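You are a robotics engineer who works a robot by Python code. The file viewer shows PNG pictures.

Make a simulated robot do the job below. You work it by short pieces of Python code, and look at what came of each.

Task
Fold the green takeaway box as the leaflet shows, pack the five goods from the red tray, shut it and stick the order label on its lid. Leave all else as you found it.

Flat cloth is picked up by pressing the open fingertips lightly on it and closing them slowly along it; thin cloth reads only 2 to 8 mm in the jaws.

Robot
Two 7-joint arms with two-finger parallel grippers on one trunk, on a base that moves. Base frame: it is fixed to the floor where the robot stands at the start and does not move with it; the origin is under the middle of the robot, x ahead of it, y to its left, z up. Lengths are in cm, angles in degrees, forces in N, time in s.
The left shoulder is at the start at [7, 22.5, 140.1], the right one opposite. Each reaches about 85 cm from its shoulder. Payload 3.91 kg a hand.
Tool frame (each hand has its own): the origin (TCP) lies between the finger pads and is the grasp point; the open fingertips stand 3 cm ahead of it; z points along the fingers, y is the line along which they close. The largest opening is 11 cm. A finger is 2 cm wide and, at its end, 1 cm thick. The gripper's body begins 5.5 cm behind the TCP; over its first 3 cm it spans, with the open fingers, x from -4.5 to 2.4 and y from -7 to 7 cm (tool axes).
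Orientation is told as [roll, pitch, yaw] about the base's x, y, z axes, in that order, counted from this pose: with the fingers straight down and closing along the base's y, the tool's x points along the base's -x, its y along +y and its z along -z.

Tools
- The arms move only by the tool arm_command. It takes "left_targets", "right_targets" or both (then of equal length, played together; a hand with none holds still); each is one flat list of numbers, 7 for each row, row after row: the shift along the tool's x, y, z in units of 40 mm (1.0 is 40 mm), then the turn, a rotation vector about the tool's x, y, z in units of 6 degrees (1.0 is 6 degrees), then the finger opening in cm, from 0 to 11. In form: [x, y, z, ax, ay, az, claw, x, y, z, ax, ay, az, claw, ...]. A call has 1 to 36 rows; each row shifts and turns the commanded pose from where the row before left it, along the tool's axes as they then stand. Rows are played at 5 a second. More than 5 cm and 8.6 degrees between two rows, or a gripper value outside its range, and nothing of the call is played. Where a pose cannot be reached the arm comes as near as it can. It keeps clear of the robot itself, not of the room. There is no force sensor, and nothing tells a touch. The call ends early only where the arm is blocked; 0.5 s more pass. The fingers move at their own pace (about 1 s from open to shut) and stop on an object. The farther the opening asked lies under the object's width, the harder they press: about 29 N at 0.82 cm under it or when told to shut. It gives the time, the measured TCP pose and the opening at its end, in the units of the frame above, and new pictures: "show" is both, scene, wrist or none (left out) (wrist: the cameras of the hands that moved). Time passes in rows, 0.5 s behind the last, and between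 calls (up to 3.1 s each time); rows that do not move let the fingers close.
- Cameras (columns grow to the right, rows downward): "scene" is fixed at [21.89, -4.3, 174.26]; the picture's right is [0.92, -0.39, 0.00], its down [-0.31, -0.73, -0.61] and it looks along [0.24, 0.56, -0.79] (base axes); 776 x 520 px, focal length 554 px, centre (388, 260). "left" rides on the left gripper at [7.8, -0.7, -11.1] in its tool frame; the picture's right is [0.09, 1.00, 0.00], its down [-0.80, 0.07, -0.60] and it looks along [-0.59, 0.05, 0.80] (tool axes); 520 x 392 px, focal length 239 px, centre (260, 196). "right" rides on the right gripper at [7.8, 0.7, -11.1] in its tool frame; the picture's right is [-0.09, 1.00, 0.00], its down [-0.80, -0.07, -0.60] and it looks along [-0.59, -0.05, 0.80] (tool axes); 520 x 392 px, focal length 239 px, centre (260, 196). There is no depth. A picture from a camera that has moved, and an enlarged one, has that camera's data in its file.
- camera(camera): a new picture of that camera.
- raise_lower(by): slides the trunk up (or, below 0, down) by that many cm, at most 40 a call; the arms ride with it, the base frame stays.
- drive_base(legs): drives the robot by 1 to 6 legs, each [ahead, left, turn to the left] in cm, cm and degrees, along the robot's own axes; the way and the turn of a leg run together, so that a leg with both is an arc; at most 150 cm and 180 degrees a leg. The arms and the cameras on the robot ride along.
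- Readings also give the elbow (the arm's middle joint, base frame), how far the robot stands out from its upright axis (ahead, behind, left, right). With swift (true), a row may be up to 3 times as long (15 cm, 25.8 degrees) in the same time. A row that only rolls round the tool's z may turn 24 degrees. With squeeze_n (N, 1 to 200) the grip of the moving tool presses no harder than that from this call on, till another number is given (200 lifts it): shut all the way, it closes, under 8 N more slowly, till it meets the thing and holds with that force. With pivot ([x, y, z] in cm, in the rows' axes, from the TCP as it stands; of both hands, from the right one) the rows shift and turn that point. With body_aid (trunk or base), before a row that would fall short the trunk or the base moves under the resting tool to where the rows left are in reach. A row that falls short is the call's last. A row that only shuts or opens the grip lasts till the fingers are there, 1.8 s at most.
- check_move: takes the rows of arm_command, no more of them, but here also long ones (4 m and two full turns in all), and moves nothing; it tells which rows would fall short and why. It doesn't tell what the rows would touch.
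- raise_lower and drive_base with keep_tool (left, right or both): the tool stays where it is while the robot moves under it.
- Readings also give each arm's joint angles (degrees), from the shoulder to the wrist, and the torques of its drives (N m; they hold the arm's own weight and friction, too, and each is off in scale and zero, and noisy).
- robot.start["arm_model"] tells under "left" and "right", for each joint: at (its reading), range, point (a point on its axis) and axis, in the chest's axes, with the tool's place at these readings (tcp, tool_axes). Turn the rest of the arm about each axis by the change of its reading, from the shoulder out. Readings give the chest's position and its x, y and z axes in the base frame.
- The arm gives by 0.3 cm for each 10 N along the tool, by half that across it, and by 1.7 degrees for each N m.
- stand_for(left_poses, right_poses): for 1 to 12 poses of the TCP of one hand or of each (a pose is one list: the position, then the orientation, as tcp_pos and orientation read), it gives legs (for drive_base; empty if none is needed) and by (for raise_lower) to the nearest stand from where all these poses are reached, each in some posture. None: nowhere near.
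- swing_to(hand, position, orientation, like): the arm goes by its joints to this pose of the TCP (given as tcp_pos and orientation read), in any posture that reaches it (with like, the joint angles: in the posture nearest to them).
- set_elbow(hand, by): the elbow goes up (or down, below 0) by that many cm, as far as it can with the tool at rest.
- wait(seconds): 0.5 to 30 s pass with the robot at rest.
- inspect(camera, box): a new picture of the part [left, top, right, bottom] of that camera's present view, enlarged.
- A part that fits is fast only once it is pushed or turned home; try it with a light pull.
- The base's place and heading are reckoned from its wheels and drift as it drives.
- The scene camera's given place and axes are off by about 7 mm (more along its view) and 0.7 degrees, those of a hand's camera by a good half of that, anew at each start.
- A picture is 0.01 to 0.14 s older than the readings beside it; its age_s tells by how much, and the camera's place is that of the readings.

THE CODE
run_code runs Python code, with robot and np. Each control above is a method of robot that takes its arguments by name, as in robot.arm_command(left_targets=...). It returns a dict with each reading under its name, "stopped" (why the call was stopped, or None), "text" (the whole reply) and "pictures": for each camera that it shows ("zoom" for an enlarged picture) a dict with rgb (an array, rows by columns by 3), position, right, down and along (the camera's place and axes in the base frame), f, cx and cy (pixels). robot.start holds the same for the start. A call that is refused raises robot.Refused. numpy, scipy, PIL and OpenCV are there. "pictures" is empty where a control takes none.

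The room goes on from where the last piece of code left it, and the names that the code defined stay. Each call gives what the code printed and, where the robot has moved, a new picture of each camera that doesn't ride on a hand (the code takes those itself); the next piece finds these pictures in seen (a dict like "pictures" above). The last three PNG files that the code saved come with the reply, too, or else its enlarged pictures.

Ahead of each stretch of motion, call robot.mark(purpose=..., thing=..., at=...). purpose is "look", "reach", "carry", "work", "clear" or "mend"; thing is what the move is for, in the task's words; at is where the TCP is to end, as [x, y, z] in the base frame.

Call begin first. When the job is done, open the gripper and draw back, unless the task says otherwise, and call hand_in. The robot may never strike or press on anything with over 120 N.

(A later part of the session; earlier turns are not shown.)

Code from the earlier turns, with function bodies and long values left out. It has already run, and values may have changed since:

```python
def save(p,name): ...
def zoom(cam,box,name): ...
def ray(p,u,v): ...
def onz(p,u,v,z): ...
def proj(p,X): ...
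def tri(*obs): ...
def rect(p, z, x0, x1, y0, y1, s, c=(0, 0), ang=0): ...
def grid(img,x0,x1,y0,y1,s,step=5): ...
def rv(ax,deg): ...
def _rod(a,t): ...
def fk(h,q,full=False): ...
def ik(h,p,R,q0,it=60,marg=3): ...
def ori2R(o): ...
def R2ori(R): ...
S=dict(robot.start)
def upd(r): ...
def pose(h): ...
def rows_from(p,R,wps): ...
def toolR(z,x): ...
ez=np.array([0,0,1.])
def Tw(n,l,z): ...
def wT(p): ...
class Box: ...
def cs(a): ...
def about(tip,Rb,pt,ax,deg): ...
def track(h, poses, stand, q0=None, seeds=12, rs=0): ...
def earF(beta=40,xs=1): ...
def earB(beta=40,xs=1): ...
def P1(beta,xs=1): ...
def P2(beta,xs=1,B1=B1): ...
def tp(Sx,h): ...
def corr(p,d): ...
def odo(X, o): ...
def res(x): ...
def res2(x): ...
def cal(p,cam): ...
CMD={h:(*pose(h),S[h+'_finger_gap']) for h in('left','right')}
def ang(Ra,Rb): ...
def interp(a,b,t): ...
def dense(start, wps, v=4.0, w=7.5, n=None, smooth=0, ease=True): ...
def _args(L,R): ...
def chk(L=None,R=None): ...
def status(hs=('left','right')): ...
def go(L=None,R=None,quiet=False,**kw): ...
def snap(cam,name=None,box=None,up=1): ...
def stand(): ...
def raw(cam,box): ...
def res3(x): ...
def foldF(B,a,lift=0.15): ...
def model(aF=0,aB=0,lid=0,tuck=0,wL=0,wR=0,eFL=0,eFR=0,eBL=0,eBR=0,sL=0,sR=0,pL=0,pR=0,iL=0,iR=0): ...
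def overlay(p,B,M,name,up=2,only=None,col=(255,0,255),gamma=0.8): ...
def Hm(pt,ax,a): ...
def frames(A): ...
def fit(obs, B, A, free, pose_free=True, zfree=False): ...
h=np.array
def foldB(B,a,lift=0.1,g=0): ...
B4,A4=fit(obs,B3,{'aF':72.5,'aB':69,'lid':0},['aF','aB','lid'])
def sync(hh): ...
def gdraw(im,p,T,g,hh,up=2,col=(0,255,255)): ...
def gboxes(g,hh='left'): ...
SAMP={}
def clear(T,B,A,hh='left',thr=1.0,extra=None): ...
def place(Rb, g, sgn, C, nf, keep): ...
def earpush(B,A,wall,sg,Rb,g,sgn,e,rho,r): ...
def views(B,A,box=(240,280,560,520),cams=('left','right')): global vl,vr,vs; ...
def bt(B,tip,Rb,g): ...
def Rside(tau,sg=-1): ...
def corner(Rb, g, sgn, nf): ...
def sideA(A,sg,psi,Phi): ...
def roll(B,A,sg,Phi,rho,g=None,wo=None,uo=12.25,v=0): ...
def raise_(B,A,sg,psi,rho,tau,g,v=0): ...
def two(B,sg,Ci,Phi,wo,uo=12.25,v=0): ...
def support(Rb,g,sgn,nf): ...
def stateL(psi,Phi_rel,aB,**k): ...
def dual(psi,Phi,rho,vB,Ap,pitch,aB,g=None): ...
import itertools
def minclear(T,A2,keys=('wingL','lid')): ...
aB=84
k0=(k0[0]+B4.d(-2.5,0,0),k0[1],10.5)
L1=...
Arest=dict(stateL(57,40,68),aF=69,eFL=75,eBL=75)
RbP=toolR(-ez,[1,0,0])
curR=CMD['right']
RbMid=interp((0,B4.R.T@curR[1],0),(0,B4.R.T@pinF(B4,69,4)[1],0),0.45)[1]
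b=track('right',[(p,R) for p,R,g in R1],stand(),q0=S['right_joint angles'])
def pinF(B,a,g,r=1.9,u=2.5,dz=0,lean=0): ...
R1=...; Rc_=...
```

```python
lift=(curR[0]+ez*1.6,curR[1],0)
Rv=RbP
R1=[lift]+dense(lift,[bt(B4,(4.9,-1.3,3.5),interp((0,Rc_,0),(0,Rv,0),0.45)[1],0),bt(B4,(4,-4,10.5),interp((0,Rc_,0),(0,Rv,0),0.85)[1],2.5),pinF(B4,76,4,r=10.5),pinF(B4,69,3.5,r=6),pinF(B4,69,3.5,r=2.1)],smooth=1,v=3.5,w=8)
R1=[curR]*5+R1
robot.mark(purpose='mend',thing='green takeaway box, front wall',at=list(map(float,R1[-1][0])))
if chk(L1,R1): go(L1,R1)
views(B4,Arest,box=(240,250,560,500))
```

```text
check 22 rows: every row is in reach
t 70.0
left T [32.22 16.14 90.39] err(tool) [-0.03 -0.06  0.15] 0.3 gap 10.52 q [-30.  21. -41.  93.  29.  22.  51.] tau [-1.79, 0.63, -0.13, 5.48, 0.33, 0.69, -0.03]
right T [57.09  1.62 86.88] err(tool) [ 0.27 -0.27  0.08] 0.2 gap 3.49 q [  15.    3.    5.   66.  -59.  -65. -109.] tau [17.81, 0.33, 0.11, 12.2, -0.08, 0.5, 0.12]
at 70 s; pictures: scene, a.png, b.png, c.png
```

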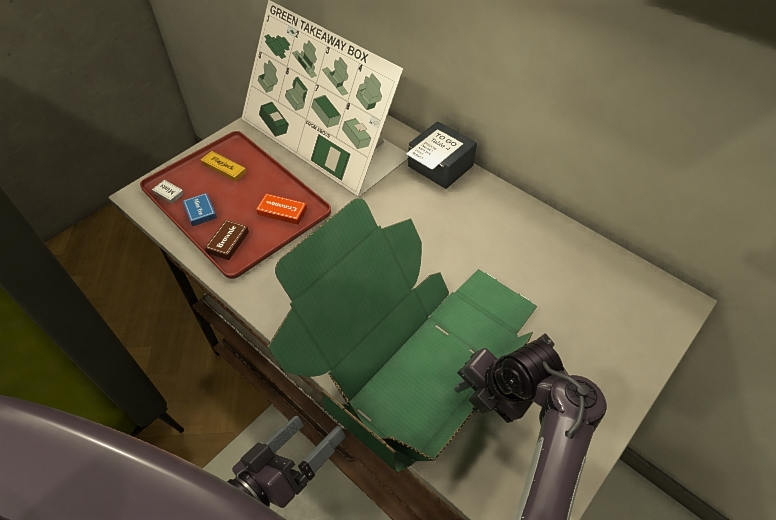

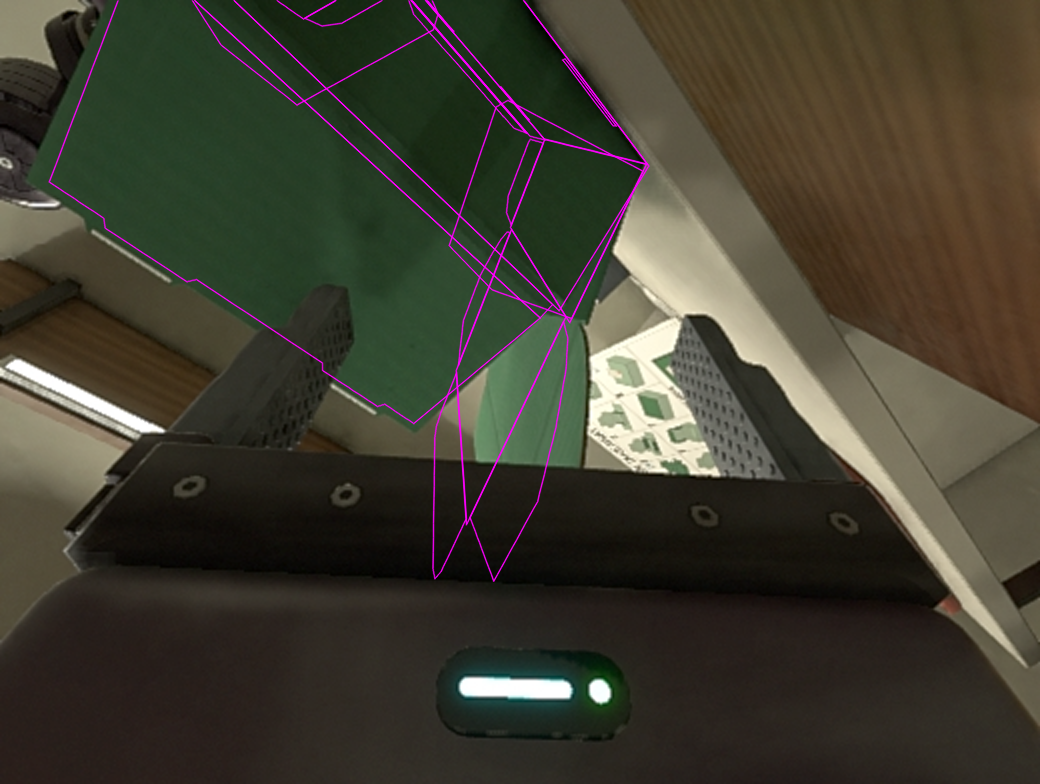

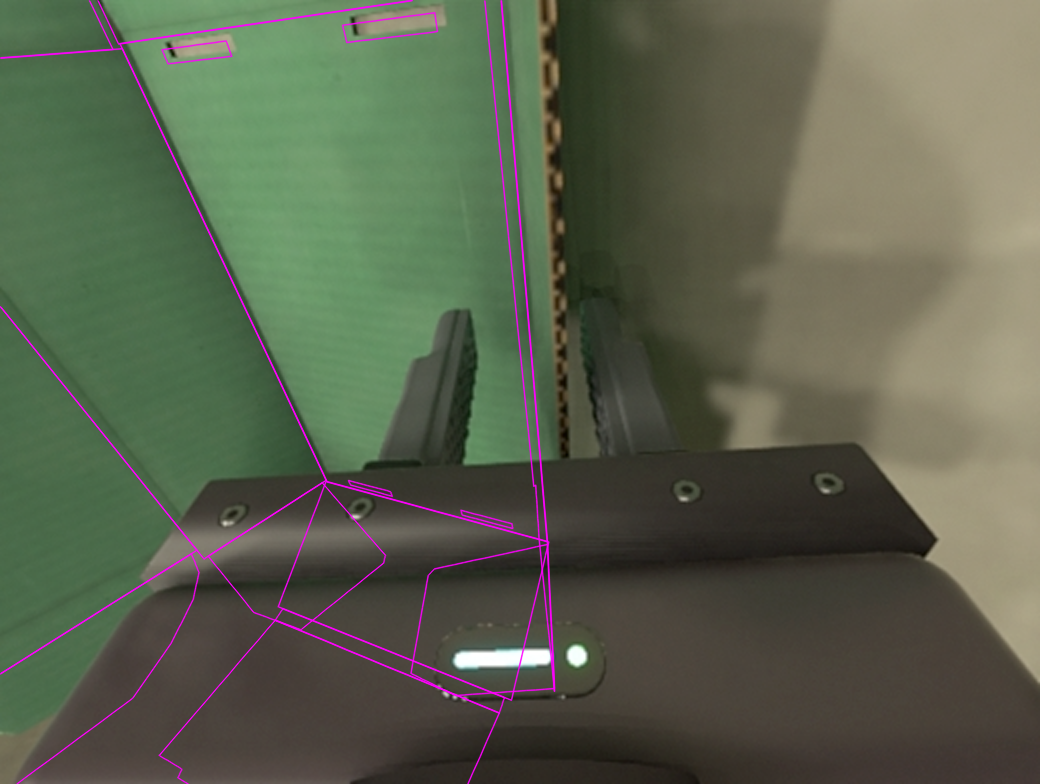

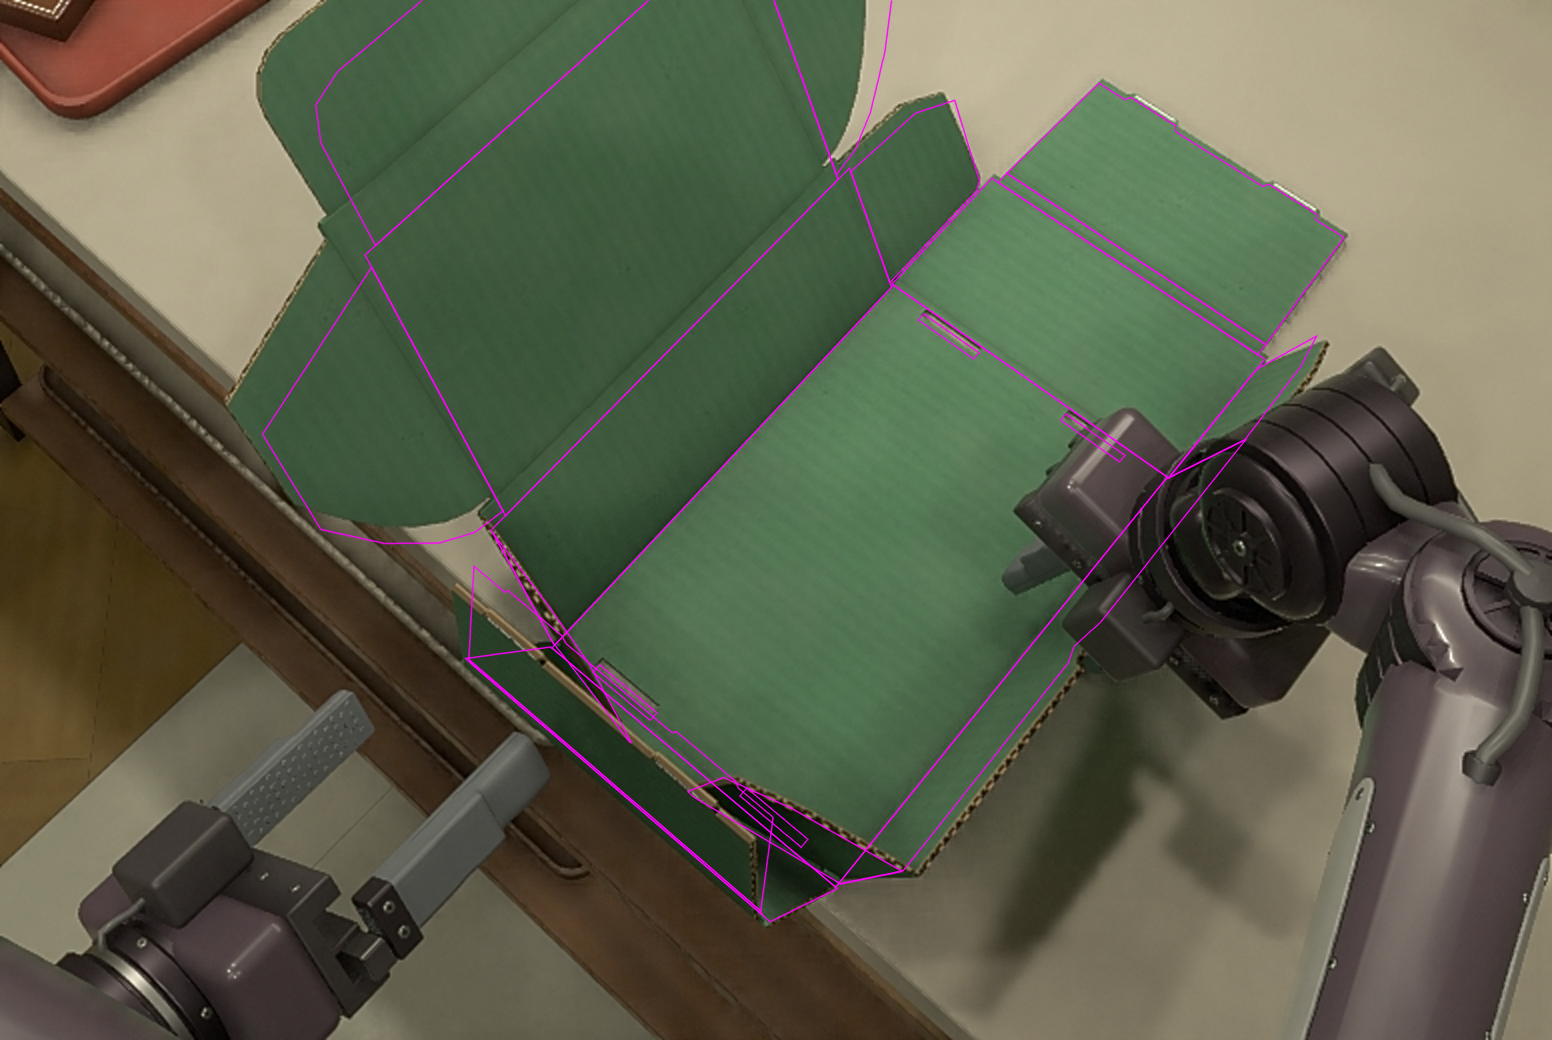

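```python
obs=[(vs,'base',(27.62,7.07,.15),h([1102,80])/2),(vs,'base',(27.62,-7.05,.15),h([1347,234])/2),(vr,'base',(11.16,5.62,.15),h([170,49])/2),(vr,'base',(11.16,-2.43,.15),h([354,24])/2),(vl,'base',(-11.7,7.7,0),h([645,163])/2),
(vs,'front',(18.68,-13.5,0),h([1327,343])/2),(vs,'front',(-11.55,-15.2,0),h([917,874])/2),(vs,'back',(18.68,13.5,0),h([943,94])/2),(vs,'lid',(-17.43,27.27,0),h([229,402])/2),
(vs,'innerL',(-27.62,7.05,0),h([456,585])/2),(vs,'innerL',(-27.62,-7.05,0),h([753,840])/2),(vl,'innerL',(-27.62,-7.05,-.15),h([29,177])/2),(vl,'innerL',(-27.62,7.05,-.15),h([414,431])/2),(vs,'outerL',(-19.55,-7.73,-.15),h([765,926])/2)]
B5,A5=fit(obs,B4,dict(Arest,pL=22,iL=10),['aF','aB','lid','sL','iL'])
sync('right')
print(B5.inv(CMD['right'][0]+3*CMD['right'][1][:,2]))
W=[pinF(B5,65,1.5,r=2.1),pinF(B5,65,0,r=2.1)]
```

```text
T [54.37 10.72 82.1 ] ang-TA 0.98 {'aF': 65.3, 'aB': 57.8, 'lid': 3.6, 'sL': 54.0, 'iL': 15.6} res cm [ 0.1  -0.02  0.12  0.03 -0.39 -0.02 -0.38  0.01  0.05  0.07  0.02 -0.11 -0.04  0.11  0.01 -0.02 -0.05  0.14  0.06  0.01  0.1  -0.02 -0.06  0.12
  0.07  0.12  0.02  0.15]
[ 2.55 -8.07  1.98]
at 70 s; pictures: none, as the robot has not moved
```

```python
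W=[pinF(B5,66,1.5,r=2.1),pinF(B5,65,0,r=2.1)];W+=[W[-1]]+[pinF(B5,a,0,r=2.1,dz=dz) for a,dz in[(69,0),(76,0),(83,-.1),(87,-.25),(88,-.4)]]
robot.mark(purpose='work',thing='green takeaway box, front wall',at=list(map(float,W[-1][0])))
go(None,W)
A=dict(A5,aF=88,eFL=88)
views(B5,A,box=(240,250,560,500))
```

```text
t 71.9
right T [57.    2.85 87.44] err(tool) [ 0.    0.06 -0.65] 0.4 gap 0.29 q [  20.    3.  -10.   65.  -48.  -79. -104.] tau [15.32, 0.32, 1.25, 7.44, 0.33, -0.33, 0.13]
at 72 s; pictures: scene, a.png, b.png, c.png
```

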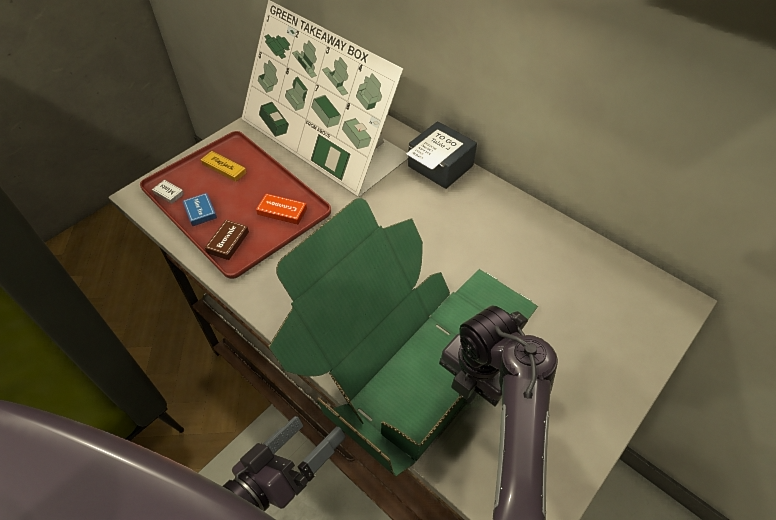

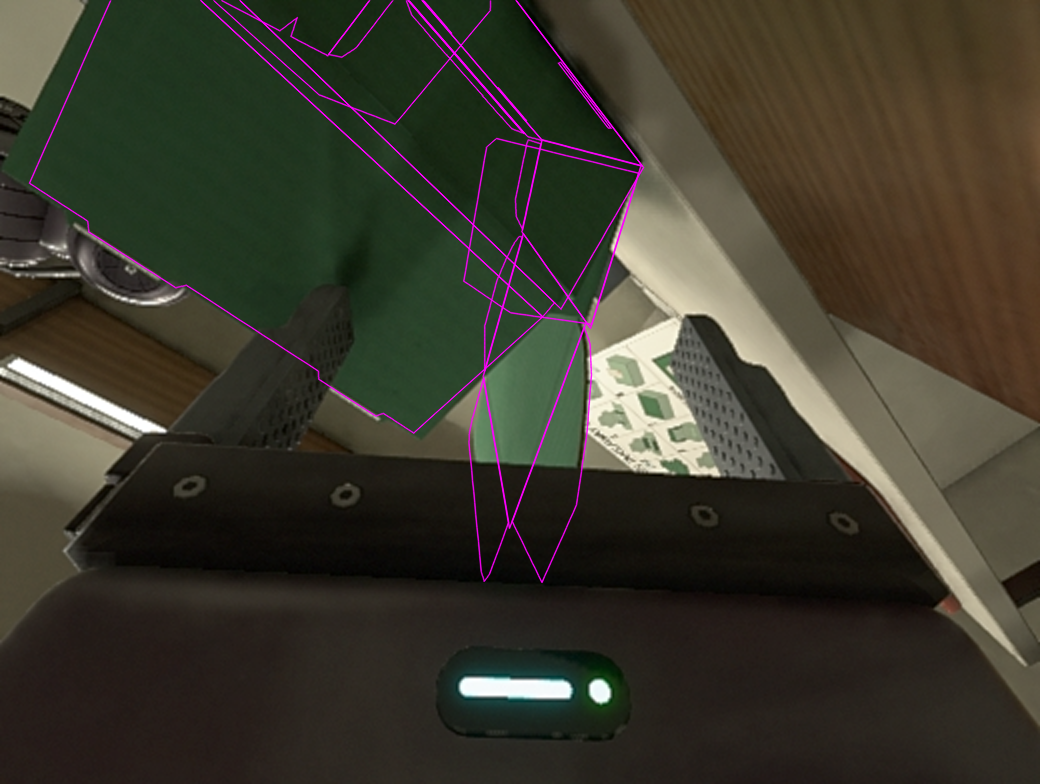

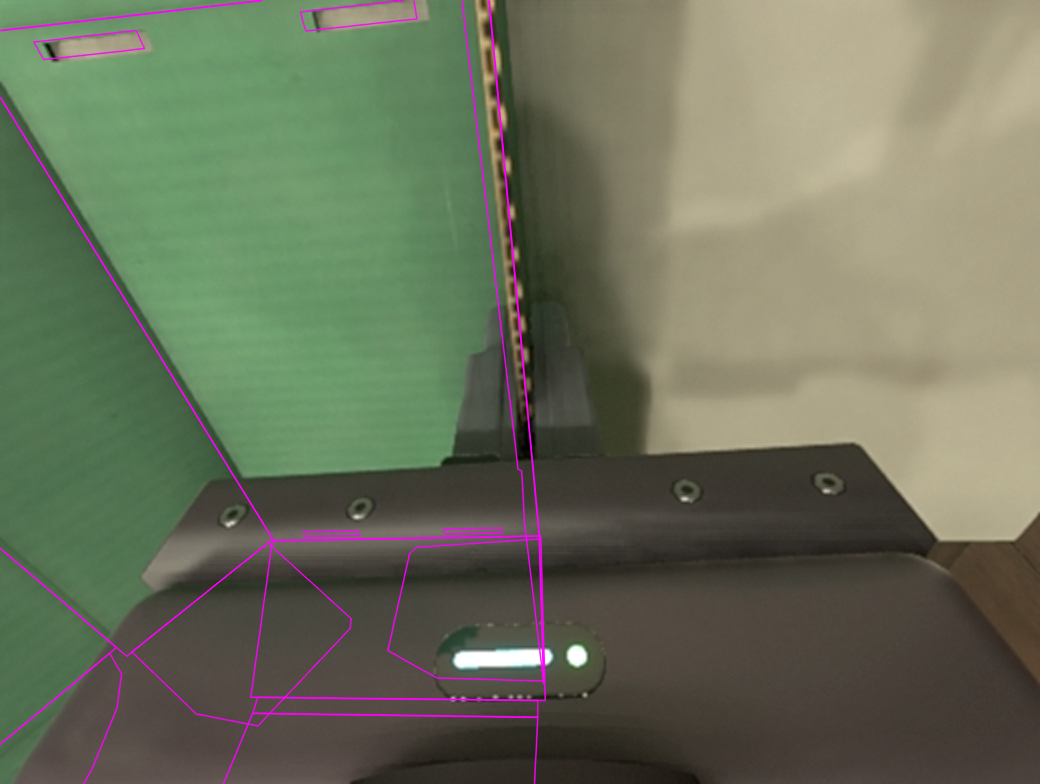

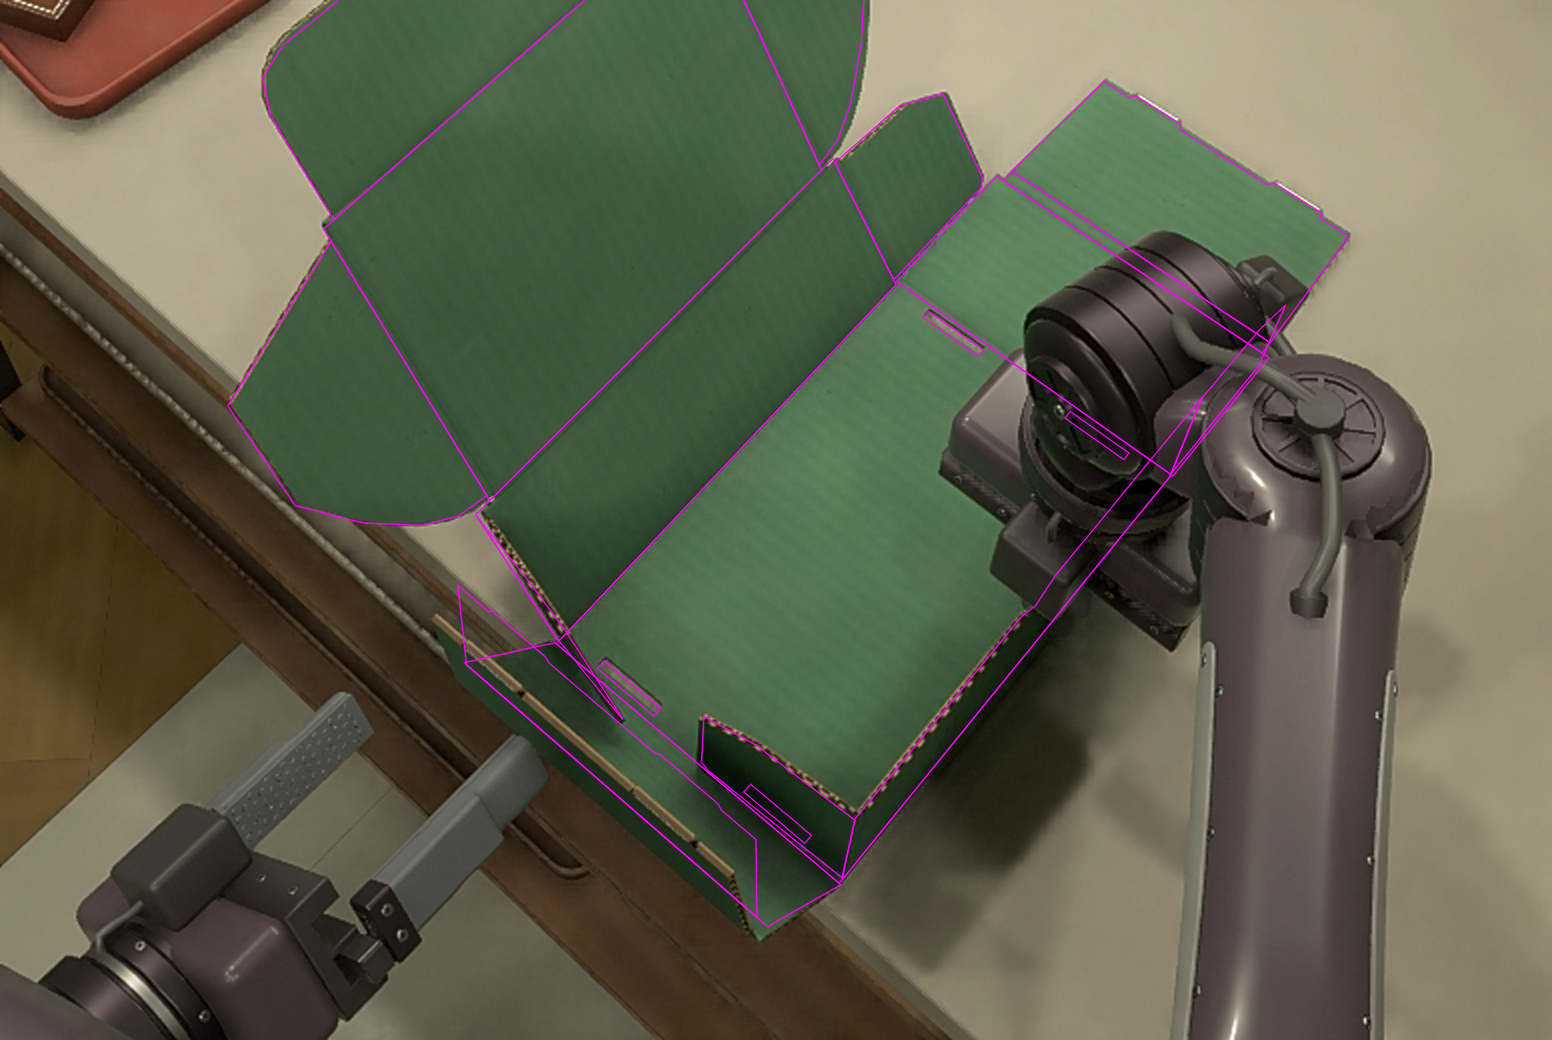

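```python
B4=B5
spec=[(50,36,3.0,3.0,(-18.3,11.2,4.0),10,58),(62,36,2.9,3.3,(-15.8,11.6,4.1),10,58),(76,36,2.8,3.5,(-13,11.7,4.2),10,58),(87,36,2.9,3.5,(-10.5,11.7,4.2),10,58),
(90,37,3.2,3.0,(-10.1,10.9,4.2),10,64),(90,39,3.6,2.5,(-10.1,10.1,4.2),10,72),(90,42,4.0,1.9,(-10.1,9.3,4.2),10,80),(90,48,4.4,1.3,(-10.1,8.75,4.2),11,85)]
X1=[dual(*a) for a in spec]
for a,(T,A2) in zip(spec,X1): print(a[:2],'g',round(T[2],1),(B4.R.T@T[1])[:,2],clear(T,B4,dict(A2,eBL=max(75,a[0])),thr=0.9))
W=[T for T,_ in X1]
W=dense(CMD['left'],[W[0]],v=2.5,ease=False)+W[1:]
print([round(ang(a[1],b[1]),1) for a,b in zip([CMD['left']]+W[:-1],W)])
chk(W)
```

```text
(50, 36) g 9.4 [ 0.98 -0.01 -0.17] {'innerL/tip-': 0.0}
(62, 36) g 10.1 [ 0.98 -0.07 -0.17] {'innerL/tip-': 0.0}
(76, 36) g 10.4 [ 0.98 -0.11 -0.17] {'innerL/tip-': 0.0}
(87, 36) g 10.5 [ 0.97 -0.15 -0.17] {'back/tip+': 0.9, 'earBL/tip+': 0.9, 'innerL/tip-': 0.1}
(90, 37) g 10.4 [ 0.98 -0.1  -0.17] {'back/tip+': 0.6, 'wingL/motor': 0.9, 'earBL/tip+': 0.6, 'innerL/tip-': 0.1}
(90, 39) g 10.3 [ 0.98 -0.07 -0.17] {'back/tip+': 0.4, 'wingL/motor': 0.8, 'earBL/tip+': 0.4, 'innerL/tip-': 0.1}
(90, 42) g 10.4 [ 0.98 -0.01 -0.17] {'back/tip+': 0.1, 'back/fin+': 0.8, 'wingL/motor': 0.6, 'earBL/tip+': 0.1, 'earBL/fin+': 0.8, 'outerL/tip+': 0.7, 'innerL/tip-': 0.1}
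(90, 48) g 10.5 [ 0.98  0.06 -0.19] {'back/tip+': -0.1, 'back/fin+': 0.7, 'wingL/motor': 0.5, 'earBL/tip+': -0.1, 'earBL/fin+': 0.7, 'outerL/tip+': 0.0, 'outerL/fin+': 0.6, 'innerL/tip-': 0.1}
[np.float64(5.0), np.float64(5.0), np.float64(6.3), np.float64(5.7), np.float64(2.9), np.float64(3.6), np.float64(3.4), np.float64(3.7), np.float64(4.2)]
check 9 rows: every row is in reach
at 72 s; pictures: scene
```

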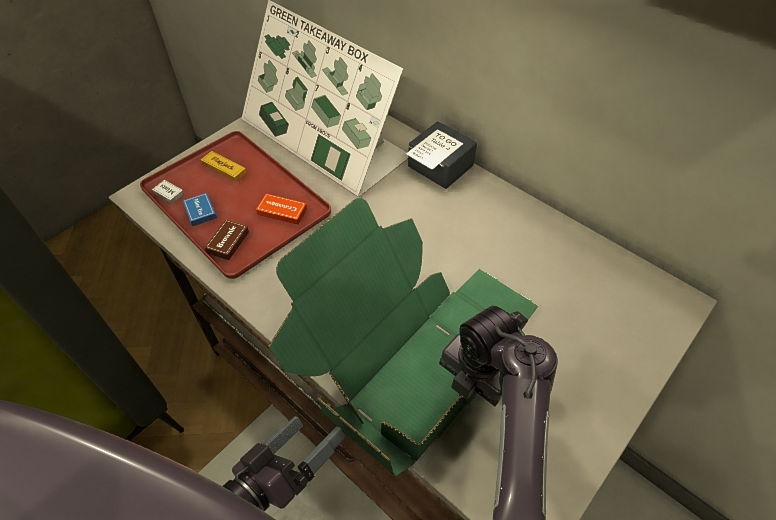

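```python
W=[(p,R,10.5) for p,R,g in W]
robot.mark(purpose='work',thing='green takeaway box, left side wall',at=list(map(float,W[-1][0])))
go(W);status(['right'])
views(B4,X1[-1][1],box=(290,300,520,490))
```

```text
t 74.1
left T [42.05 15.88 90.73] err(tool) [-0.04  0.15 -0.12] 0.6 gap 10.53 q [-19.  11. -38.  86.  25.  13.  57.] tau [0.89, -3.69, -1.54, 5.72, -0.53, 0.4, 0.04]
right T [56.94  2.79 87.41] err(tool) [-0.06  0.12 -0.62] 0.4 gap 0.29 q [  20.    3.  -10.   64.  -48.  -79. -105.] tau [15.04, -0.46, 1.02, 7.53, 0.27, -0.15, 0.27]
at 74 s; pictures: scene, a.png, b.png, c.png
```

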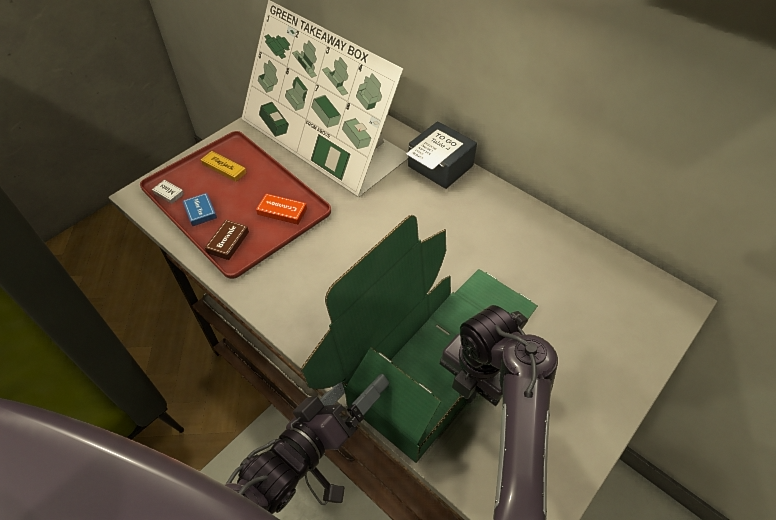

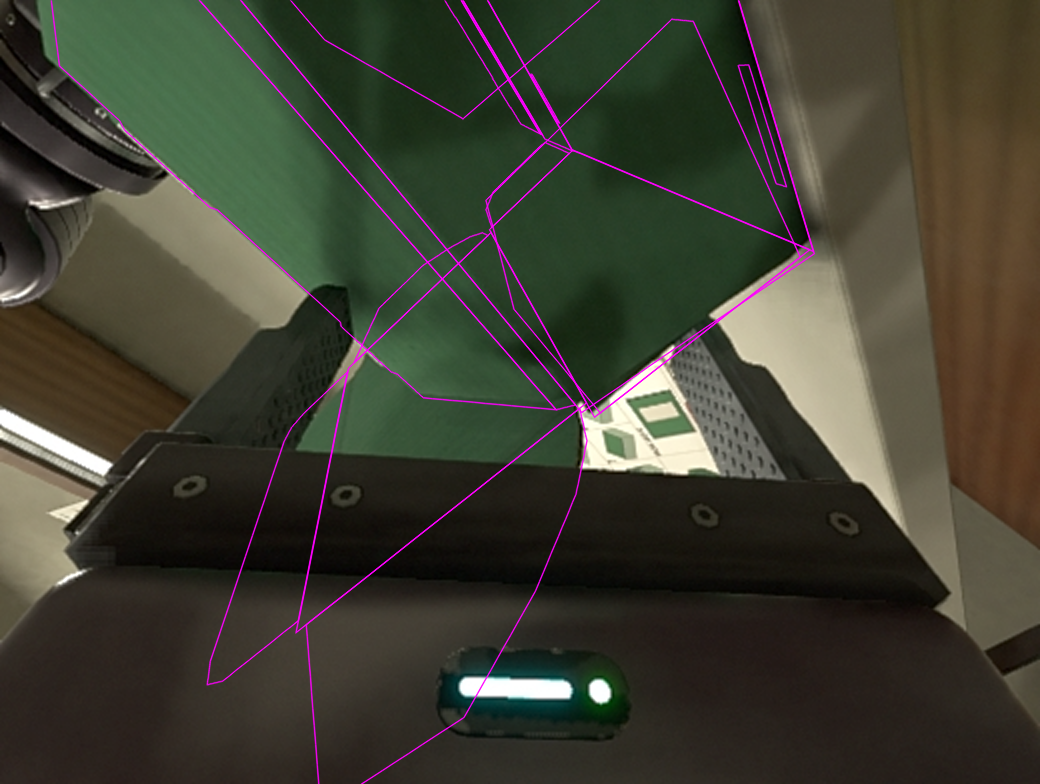

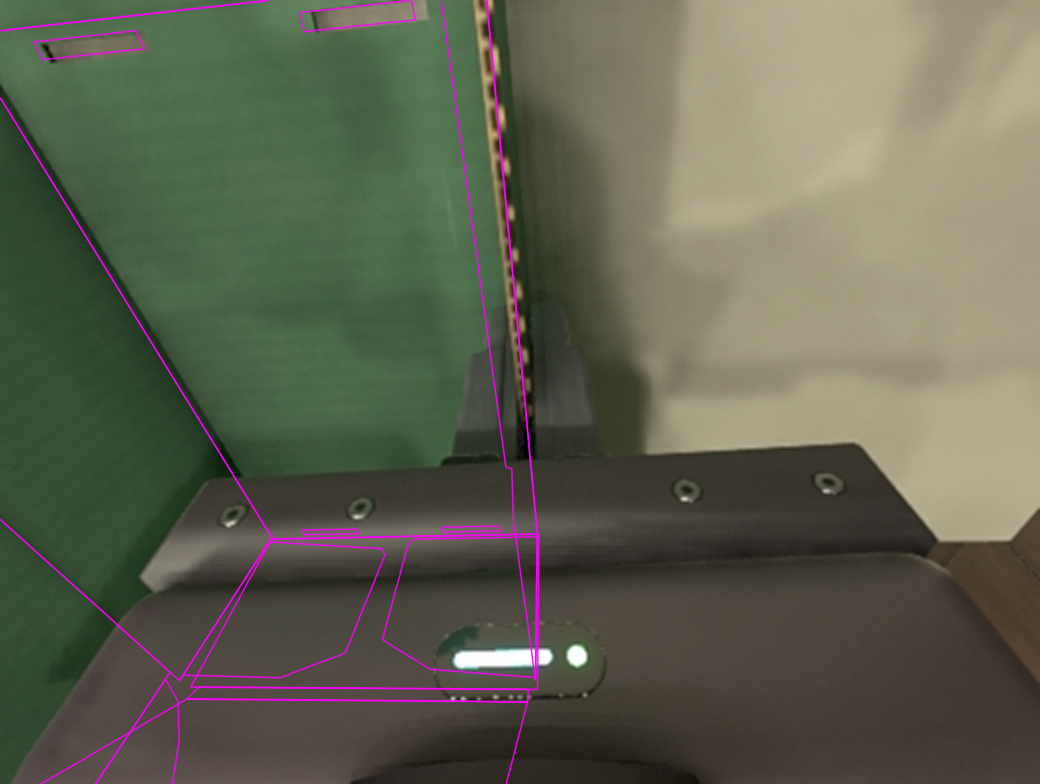

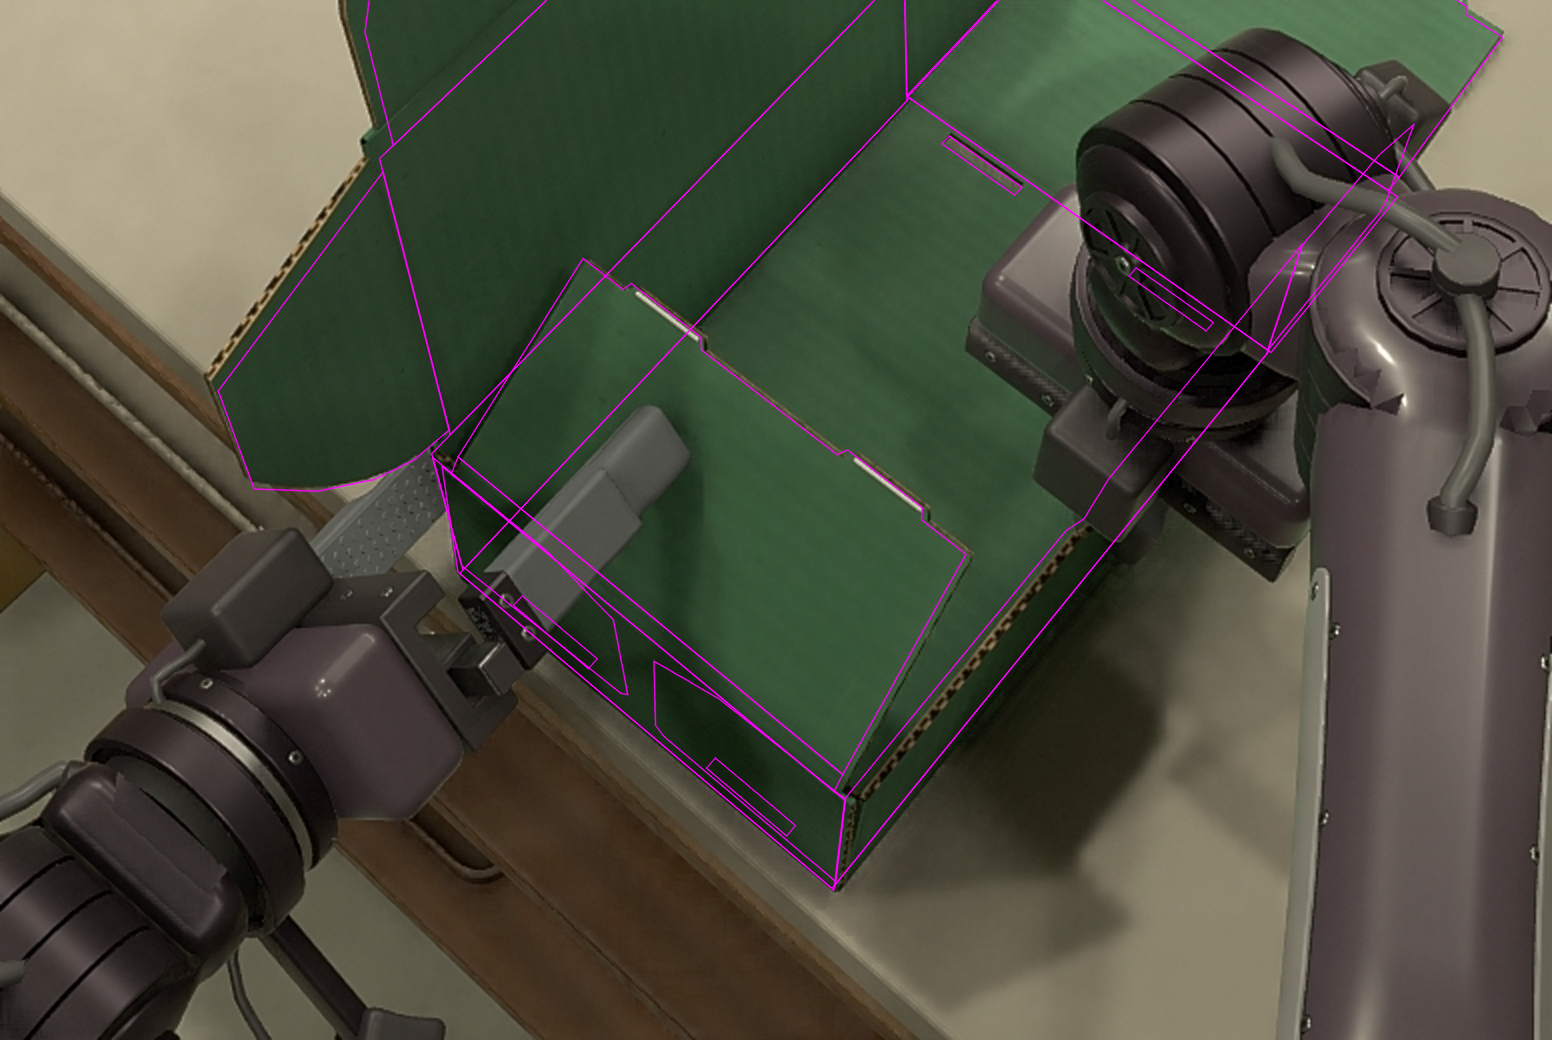

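```python
spec=[(90,58,4.6,1.1,(-10.1,8.8,4.1),12,85),(90,69,4.8,0.8,(-10.1,8.8,3.9),15,85),(90,80,5.0,0.5,(-10.1,8.8,3.7),18,85),(90,91,5.1,0.2,(-10.1,8.75,3.5),22,85),(90,102,5.2,0,(-10.1,8.7,3.4),27,85),(90,112,5.2,0,(-10.1,8.65,3.3),32,85)]
X2=[dual(*a) for a in spec]
for a,(T,A2) in zip(spec,X2): print(a[:2],'g',round(T[2],1),(B4.R.T@T[1])[:,2],clear(T,B4,A2,thr=0.9))
W=[T for T,_ in X2]
print([round(float(ang(a[1],b[1])),1) for a,b in zip([CMD['left']]+W[:-1],W)])
W=dense(CMD['left'],W,v=1.5,w=6,ease=False)
W=[(p,R,10.5) for p,R,g in W];print(len(W))
chk(W)
```

```text
(90, 58) g 10.5 [ 0.97  0.14 -0.21] {'back/tip+': -0.2, 'back/fin+': 0.7, 'wingL/motor': 0.9, 'earBL/tip+': -0.2, 'earBL/fin+': 0.7, 'outerL/tip+': -0.0, 'outerL/fin+': 0.5, 'innerL/tip-': 0.1}
(90, 69) g 10.6 [ 0.95  0.18 -0.26] {'back/tip+': -0.2, 'back/fin+': 0.6, 'wingL/motor': 0.9, 'earBL/tip+': -0.2, 'earBL/fin+': 0.6, 'outerL/tip+': -0.1, 'outerL/fin+': 0.5, 'innerL/tip-': 0.1}
(90, 80) g 10.6 [ 0.93  0.22 -0.31] {'back/tip+': -0.2, 'back/fin+': 0.6, 'earBL/tip+': -0.2, 'earBL/fin+': 0.6, 'outerL/tip+': -0.1, 'outerL/fin+': 0.5, 'innerL/tip-': 0.1}
(90, 91) g 10.5 [ 0.9   0.22 -0.37] {'back/tip+': -0.2, 'back/fin+': 0.5, 'earBL/tip+': -0.2, 'earBL/fin+': 0.5, 'outerL/tip+': -0.1, 'outerL/fin+': 0.4, 'innerL/tip-': 0.0, 'innerL/fin-': 0.8}
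(90, 102) g 10.2 [ 0.87  0.21 -0.45] {'back/tip+': -0.2, 'back/fin+': 0.4, 'earBL/tip+': -0.2, 'earBL/fin+': 0.4, 'outerL/tip+': -0.0, 'outerL/fin+': 0.4, 'innerL/tip-': -0.0, 'innerL/fin-': 0.6}
(90, 112) g 9.8 [ 0.83  0.19 -0.53] {'back/tip+': -0.2, 'back/fin+': 0.3, 'earBL/tip+': -0.2, 'earBL/fin+': 0.3, 'outerL/tip+': -0.0, 'outerL/fin+': 0.4, 'spineL/fin-': 0.9, 'innerL/tip-': -0.0, 'innerL/fin-': 0.4}
[5.4, 5.0, 5.1, 5.7, 6.7, 6.3]
6
check 6 rows: every row is in reach
at 74 s; pictures: scene
```

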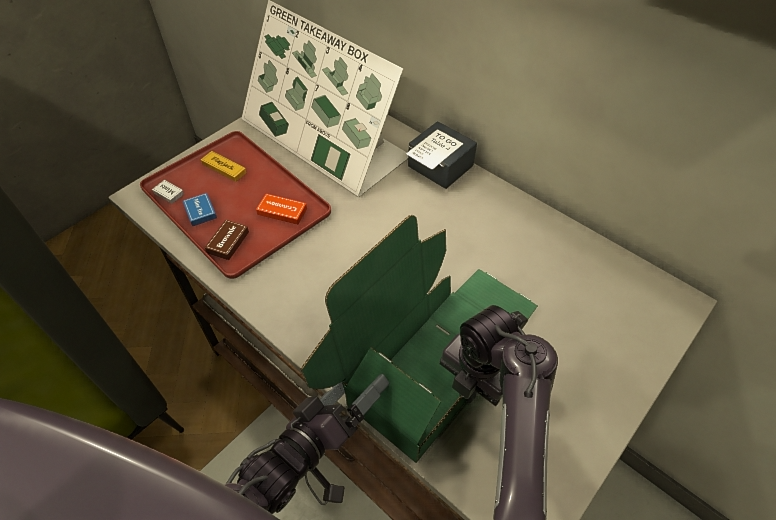

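```python
W[-1]=(W[-1][0],W[-1][1],9.9);W[-2]=(W[-2][0],W[-2][1],10.5)
robot.mark(purpose='work',thing='green takeaway box, left inner wall',at=list(map(float,W[-1][0])))
go(W);status(['right'])
views(B4,X2[-1][1],box=(290,300,520,490))
```

```text
t 75.9
left T [43.79 14.7  88.94] err(tool) [-0.11  0.07 -0.08] 0.3 gap 9.96 q [-15.   5. -42.  88.  34. -15.  31.] tau [0.9, -4.8, 0.15, 5.08, 0.27, 0.27, -0.06]
right T [56.95  2.77 87.4 ] err(tool) [-0.05  0.14 -0.61] 0.4 gap 0.29 q [  20.    3.  -10.   65.  -48.  -79. -104.] tau [14.85, -0.27, 1.25, 7.0, 0.23, -0.27, 0.23]
at 76 s; pictures: scene, a.png, b.png, c.png
```

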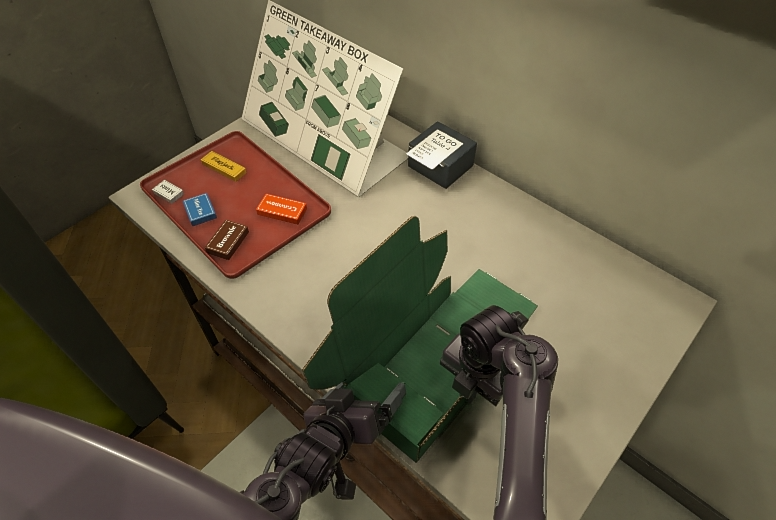

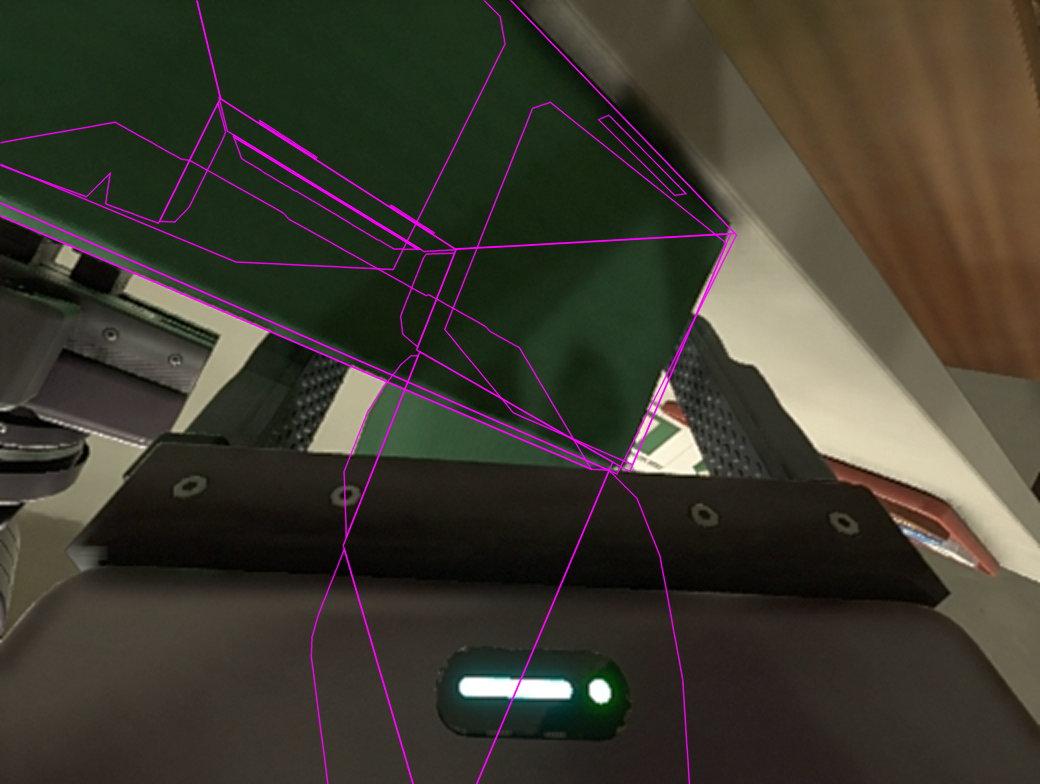

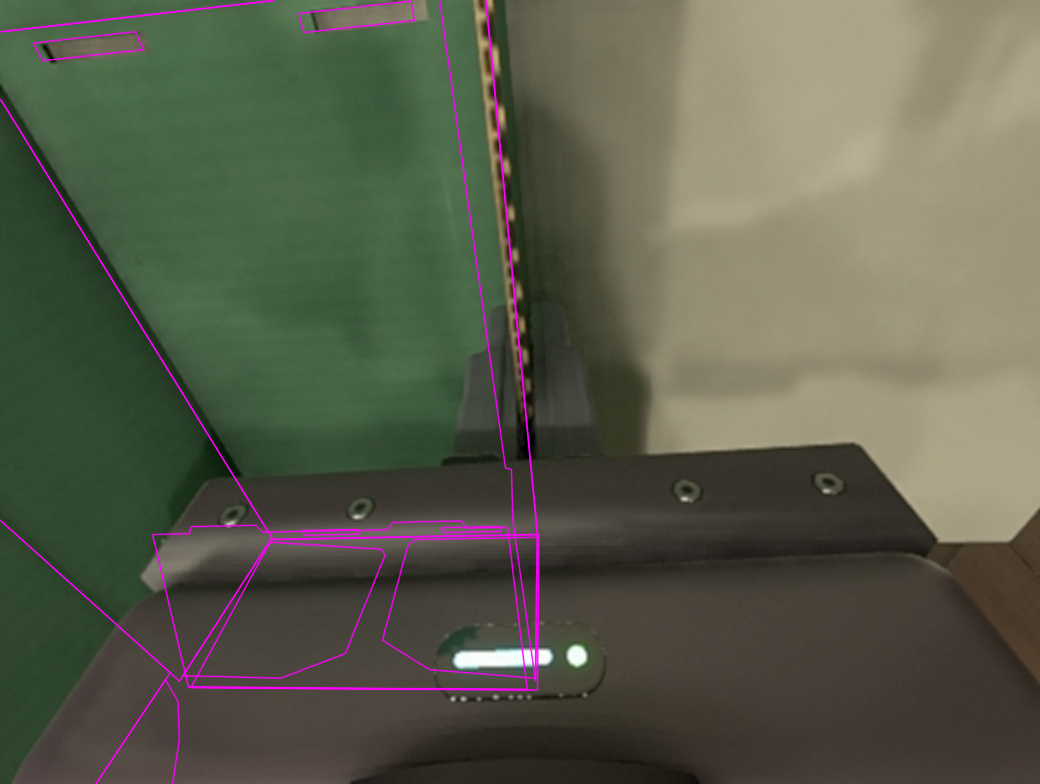

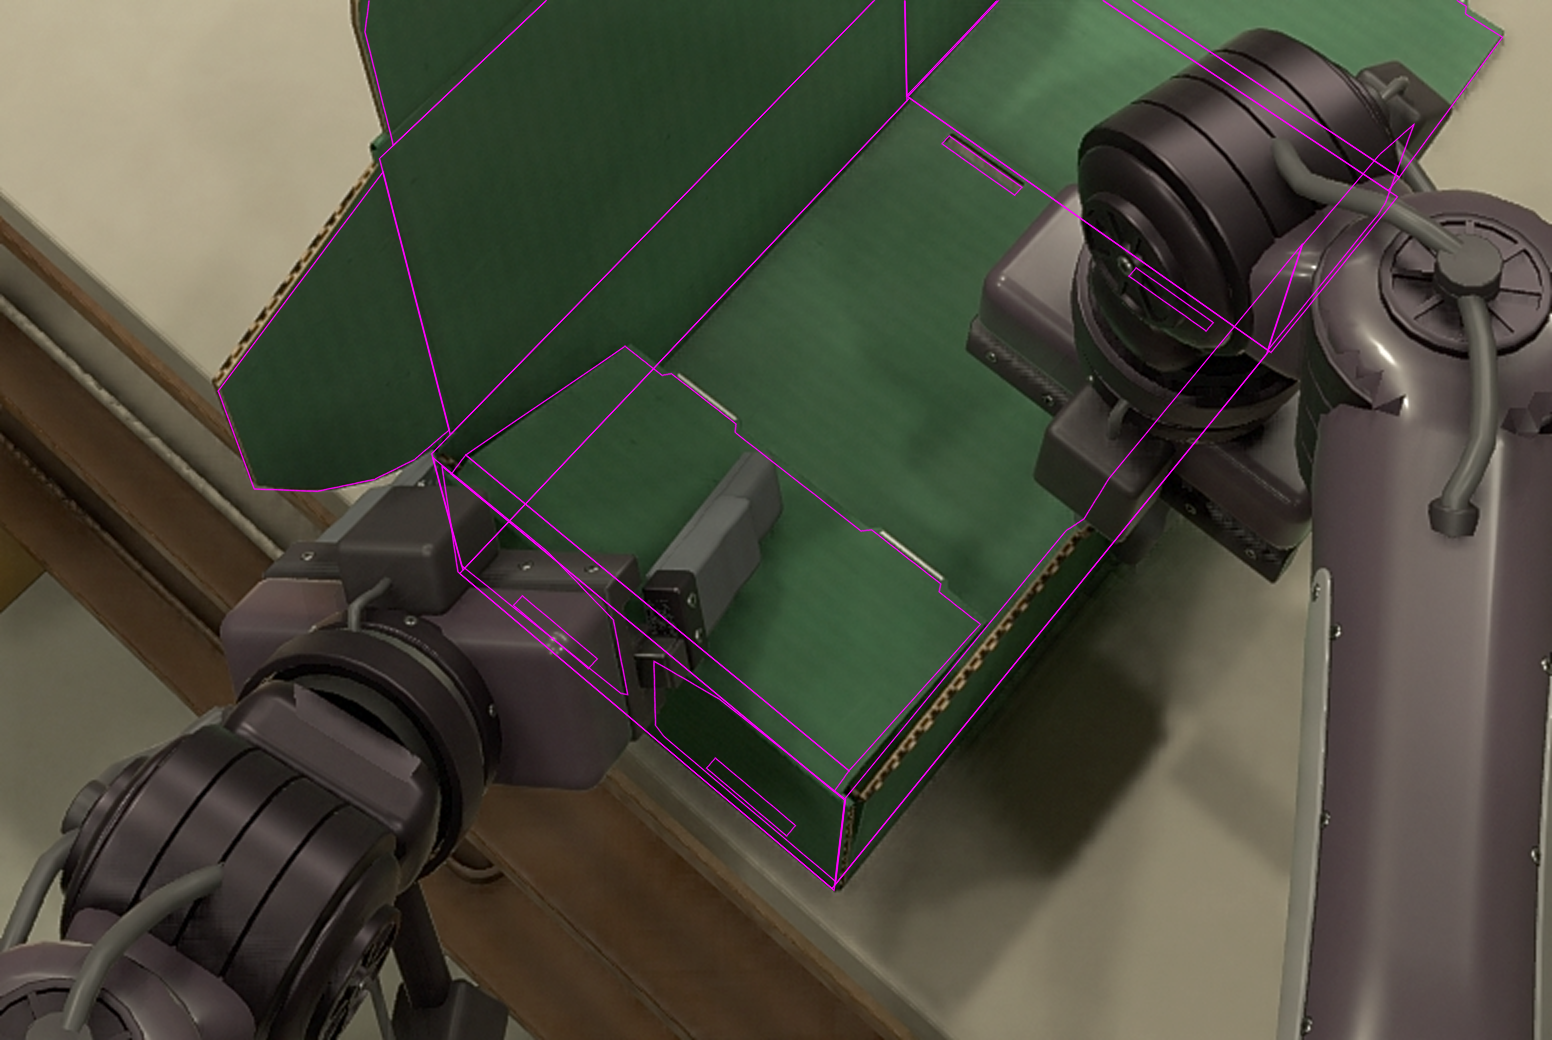

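```python
def dual2(Phi,rho,vB,Ap,zd,aB=83):
    A2=stateL(90,Phi,aB,aF=88);F=frames(A2)['innerL'];C=(F@h([-(20.25+rho),vB,-0.15,1]))[:3];nf=-F[:3,2];Ap=h(Ap,float);P_B=C.copy()
    for _ in range(8):
        y=Ap-P_B;g_=np.linalg.norm(y);y=y/g_;z=h(zd,float);z-=y*(z@y);z/=np.linalg.norm(z);Rb=np.stack([np.cross(y,z),y,z],1);t=(Ap+P_B)/2
        P_B=P_B+(C-(t+support(Rb,g_,-1,nf)))
    return bt(B4,t,Rb,g_),A2
spec=[(114,5.1,0.5,(-11.3,8.9,3.3),(.78,.25,-.57)),(116,5.0,1.0,(-12.7,8.9,3.4),(.72,.3,-.62)),(118,5.0,1.0,(-13.1,7.6,3.5),(.62,.27,-.72)),(120,5.1,0.7,(-13.0,5.6,3.5),(.52,.2,-.82)),(122,5.2,0.3,(-12.8,3.4,3.5),(.42,.12,-.9)),(125,5.3,0,(-12.55,1.5,3.5),(.33,.05,-.94)),(130,5.4,0,(-12.3,0,3.4),(.25,0,-.97))]
X3=[dual2(*a) for a in spec]
for a,(T,A2) in zip(spec,X3): print(a[:2],'g',round(T[2],1),(B4.R.T@T[1])[:,2],clear(T,B4,A2,thr=0.6))
Aup=stateL(90,0,83,aF=88)
X4=[roll(B4,Aup,-1,Phi,rho,wo=wo,uo=12.05) for Phi,rho,wo in[(140,5.5,3.2),(150,5.6,2.8),(160,5.7,2.3),(168,5.9,1.9),(174,6.0,1.7)]]
for T,A2,x in X4: print(x)
W=[T for T,_ in X3]+[T for T,_,_ in X4]
print([round(float(ang(a[1],b[1])),1) for a,b in zip([CMD['left']]+W[:-1],W)])
W=dense(CMD['left'],W,v=1.5,w=7,ease=False);print(len(W),[round(float(w[2]),1) for w in W])
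chk(W)
```

```text
(114, 5.1) g 10.0 [ 0.77  0.26 -0.58] {'back/tip+': 0.2, 'earBL/tip+': 0.2, 'outerL/tip+': 0.4, 'innerL/tip-': 0.0, 'innerL/fin-': 0.5}
(116, 5.0) g 10.3 [ 0.69  0.33 -0.64] {'innerL/tip-': 0.1, 'innerL/fin-': 0.6}
(118, 5.0) g 9.5 [ 0.58  0.31 -0.75] {'innerL/tip-': 0.1}
(120, 5.1) g 8.3 [ 0.46  0.24 -0.85] {'innerL/tip-': 0.0}
(122, 5.2) g 7.2 [ 0.36  0.14 -0.92] {'innerL/tip-': 0.0}
(125, 5.3) g 6.3 [ 0.28  0.06 -0.96] {'innerL/tip-': 0.0}
(130, 5.4) g 5.6 [ 0.22 -0.   -0.98] {'outerL/tip+': 0.5, 'innerL/tip-': 0.1}
[-9.72  3.59  9.43  4.72]
[-10.07   3.03   6.59   3.98]
[-10.49   2.48   6.69   3.15]
[-10.84   2.04   6.68   2.44]
[-11.14   1.82   7.33   1.84]
[6.2, 7.7, 10.2, 12.5, 13.9, 11.9, 9.6, 3.1, 2.8, 0.1, 0.0, 0.7]
13 [10.0, 10.2, 9.8, 9.3, 8.6, 8.1, 7.5, 7.0, 6.6, 6.1, 5.5, 3.7, 1.8]
check 13 rows: every row is in reach
at 76 s; pictures: scene
```

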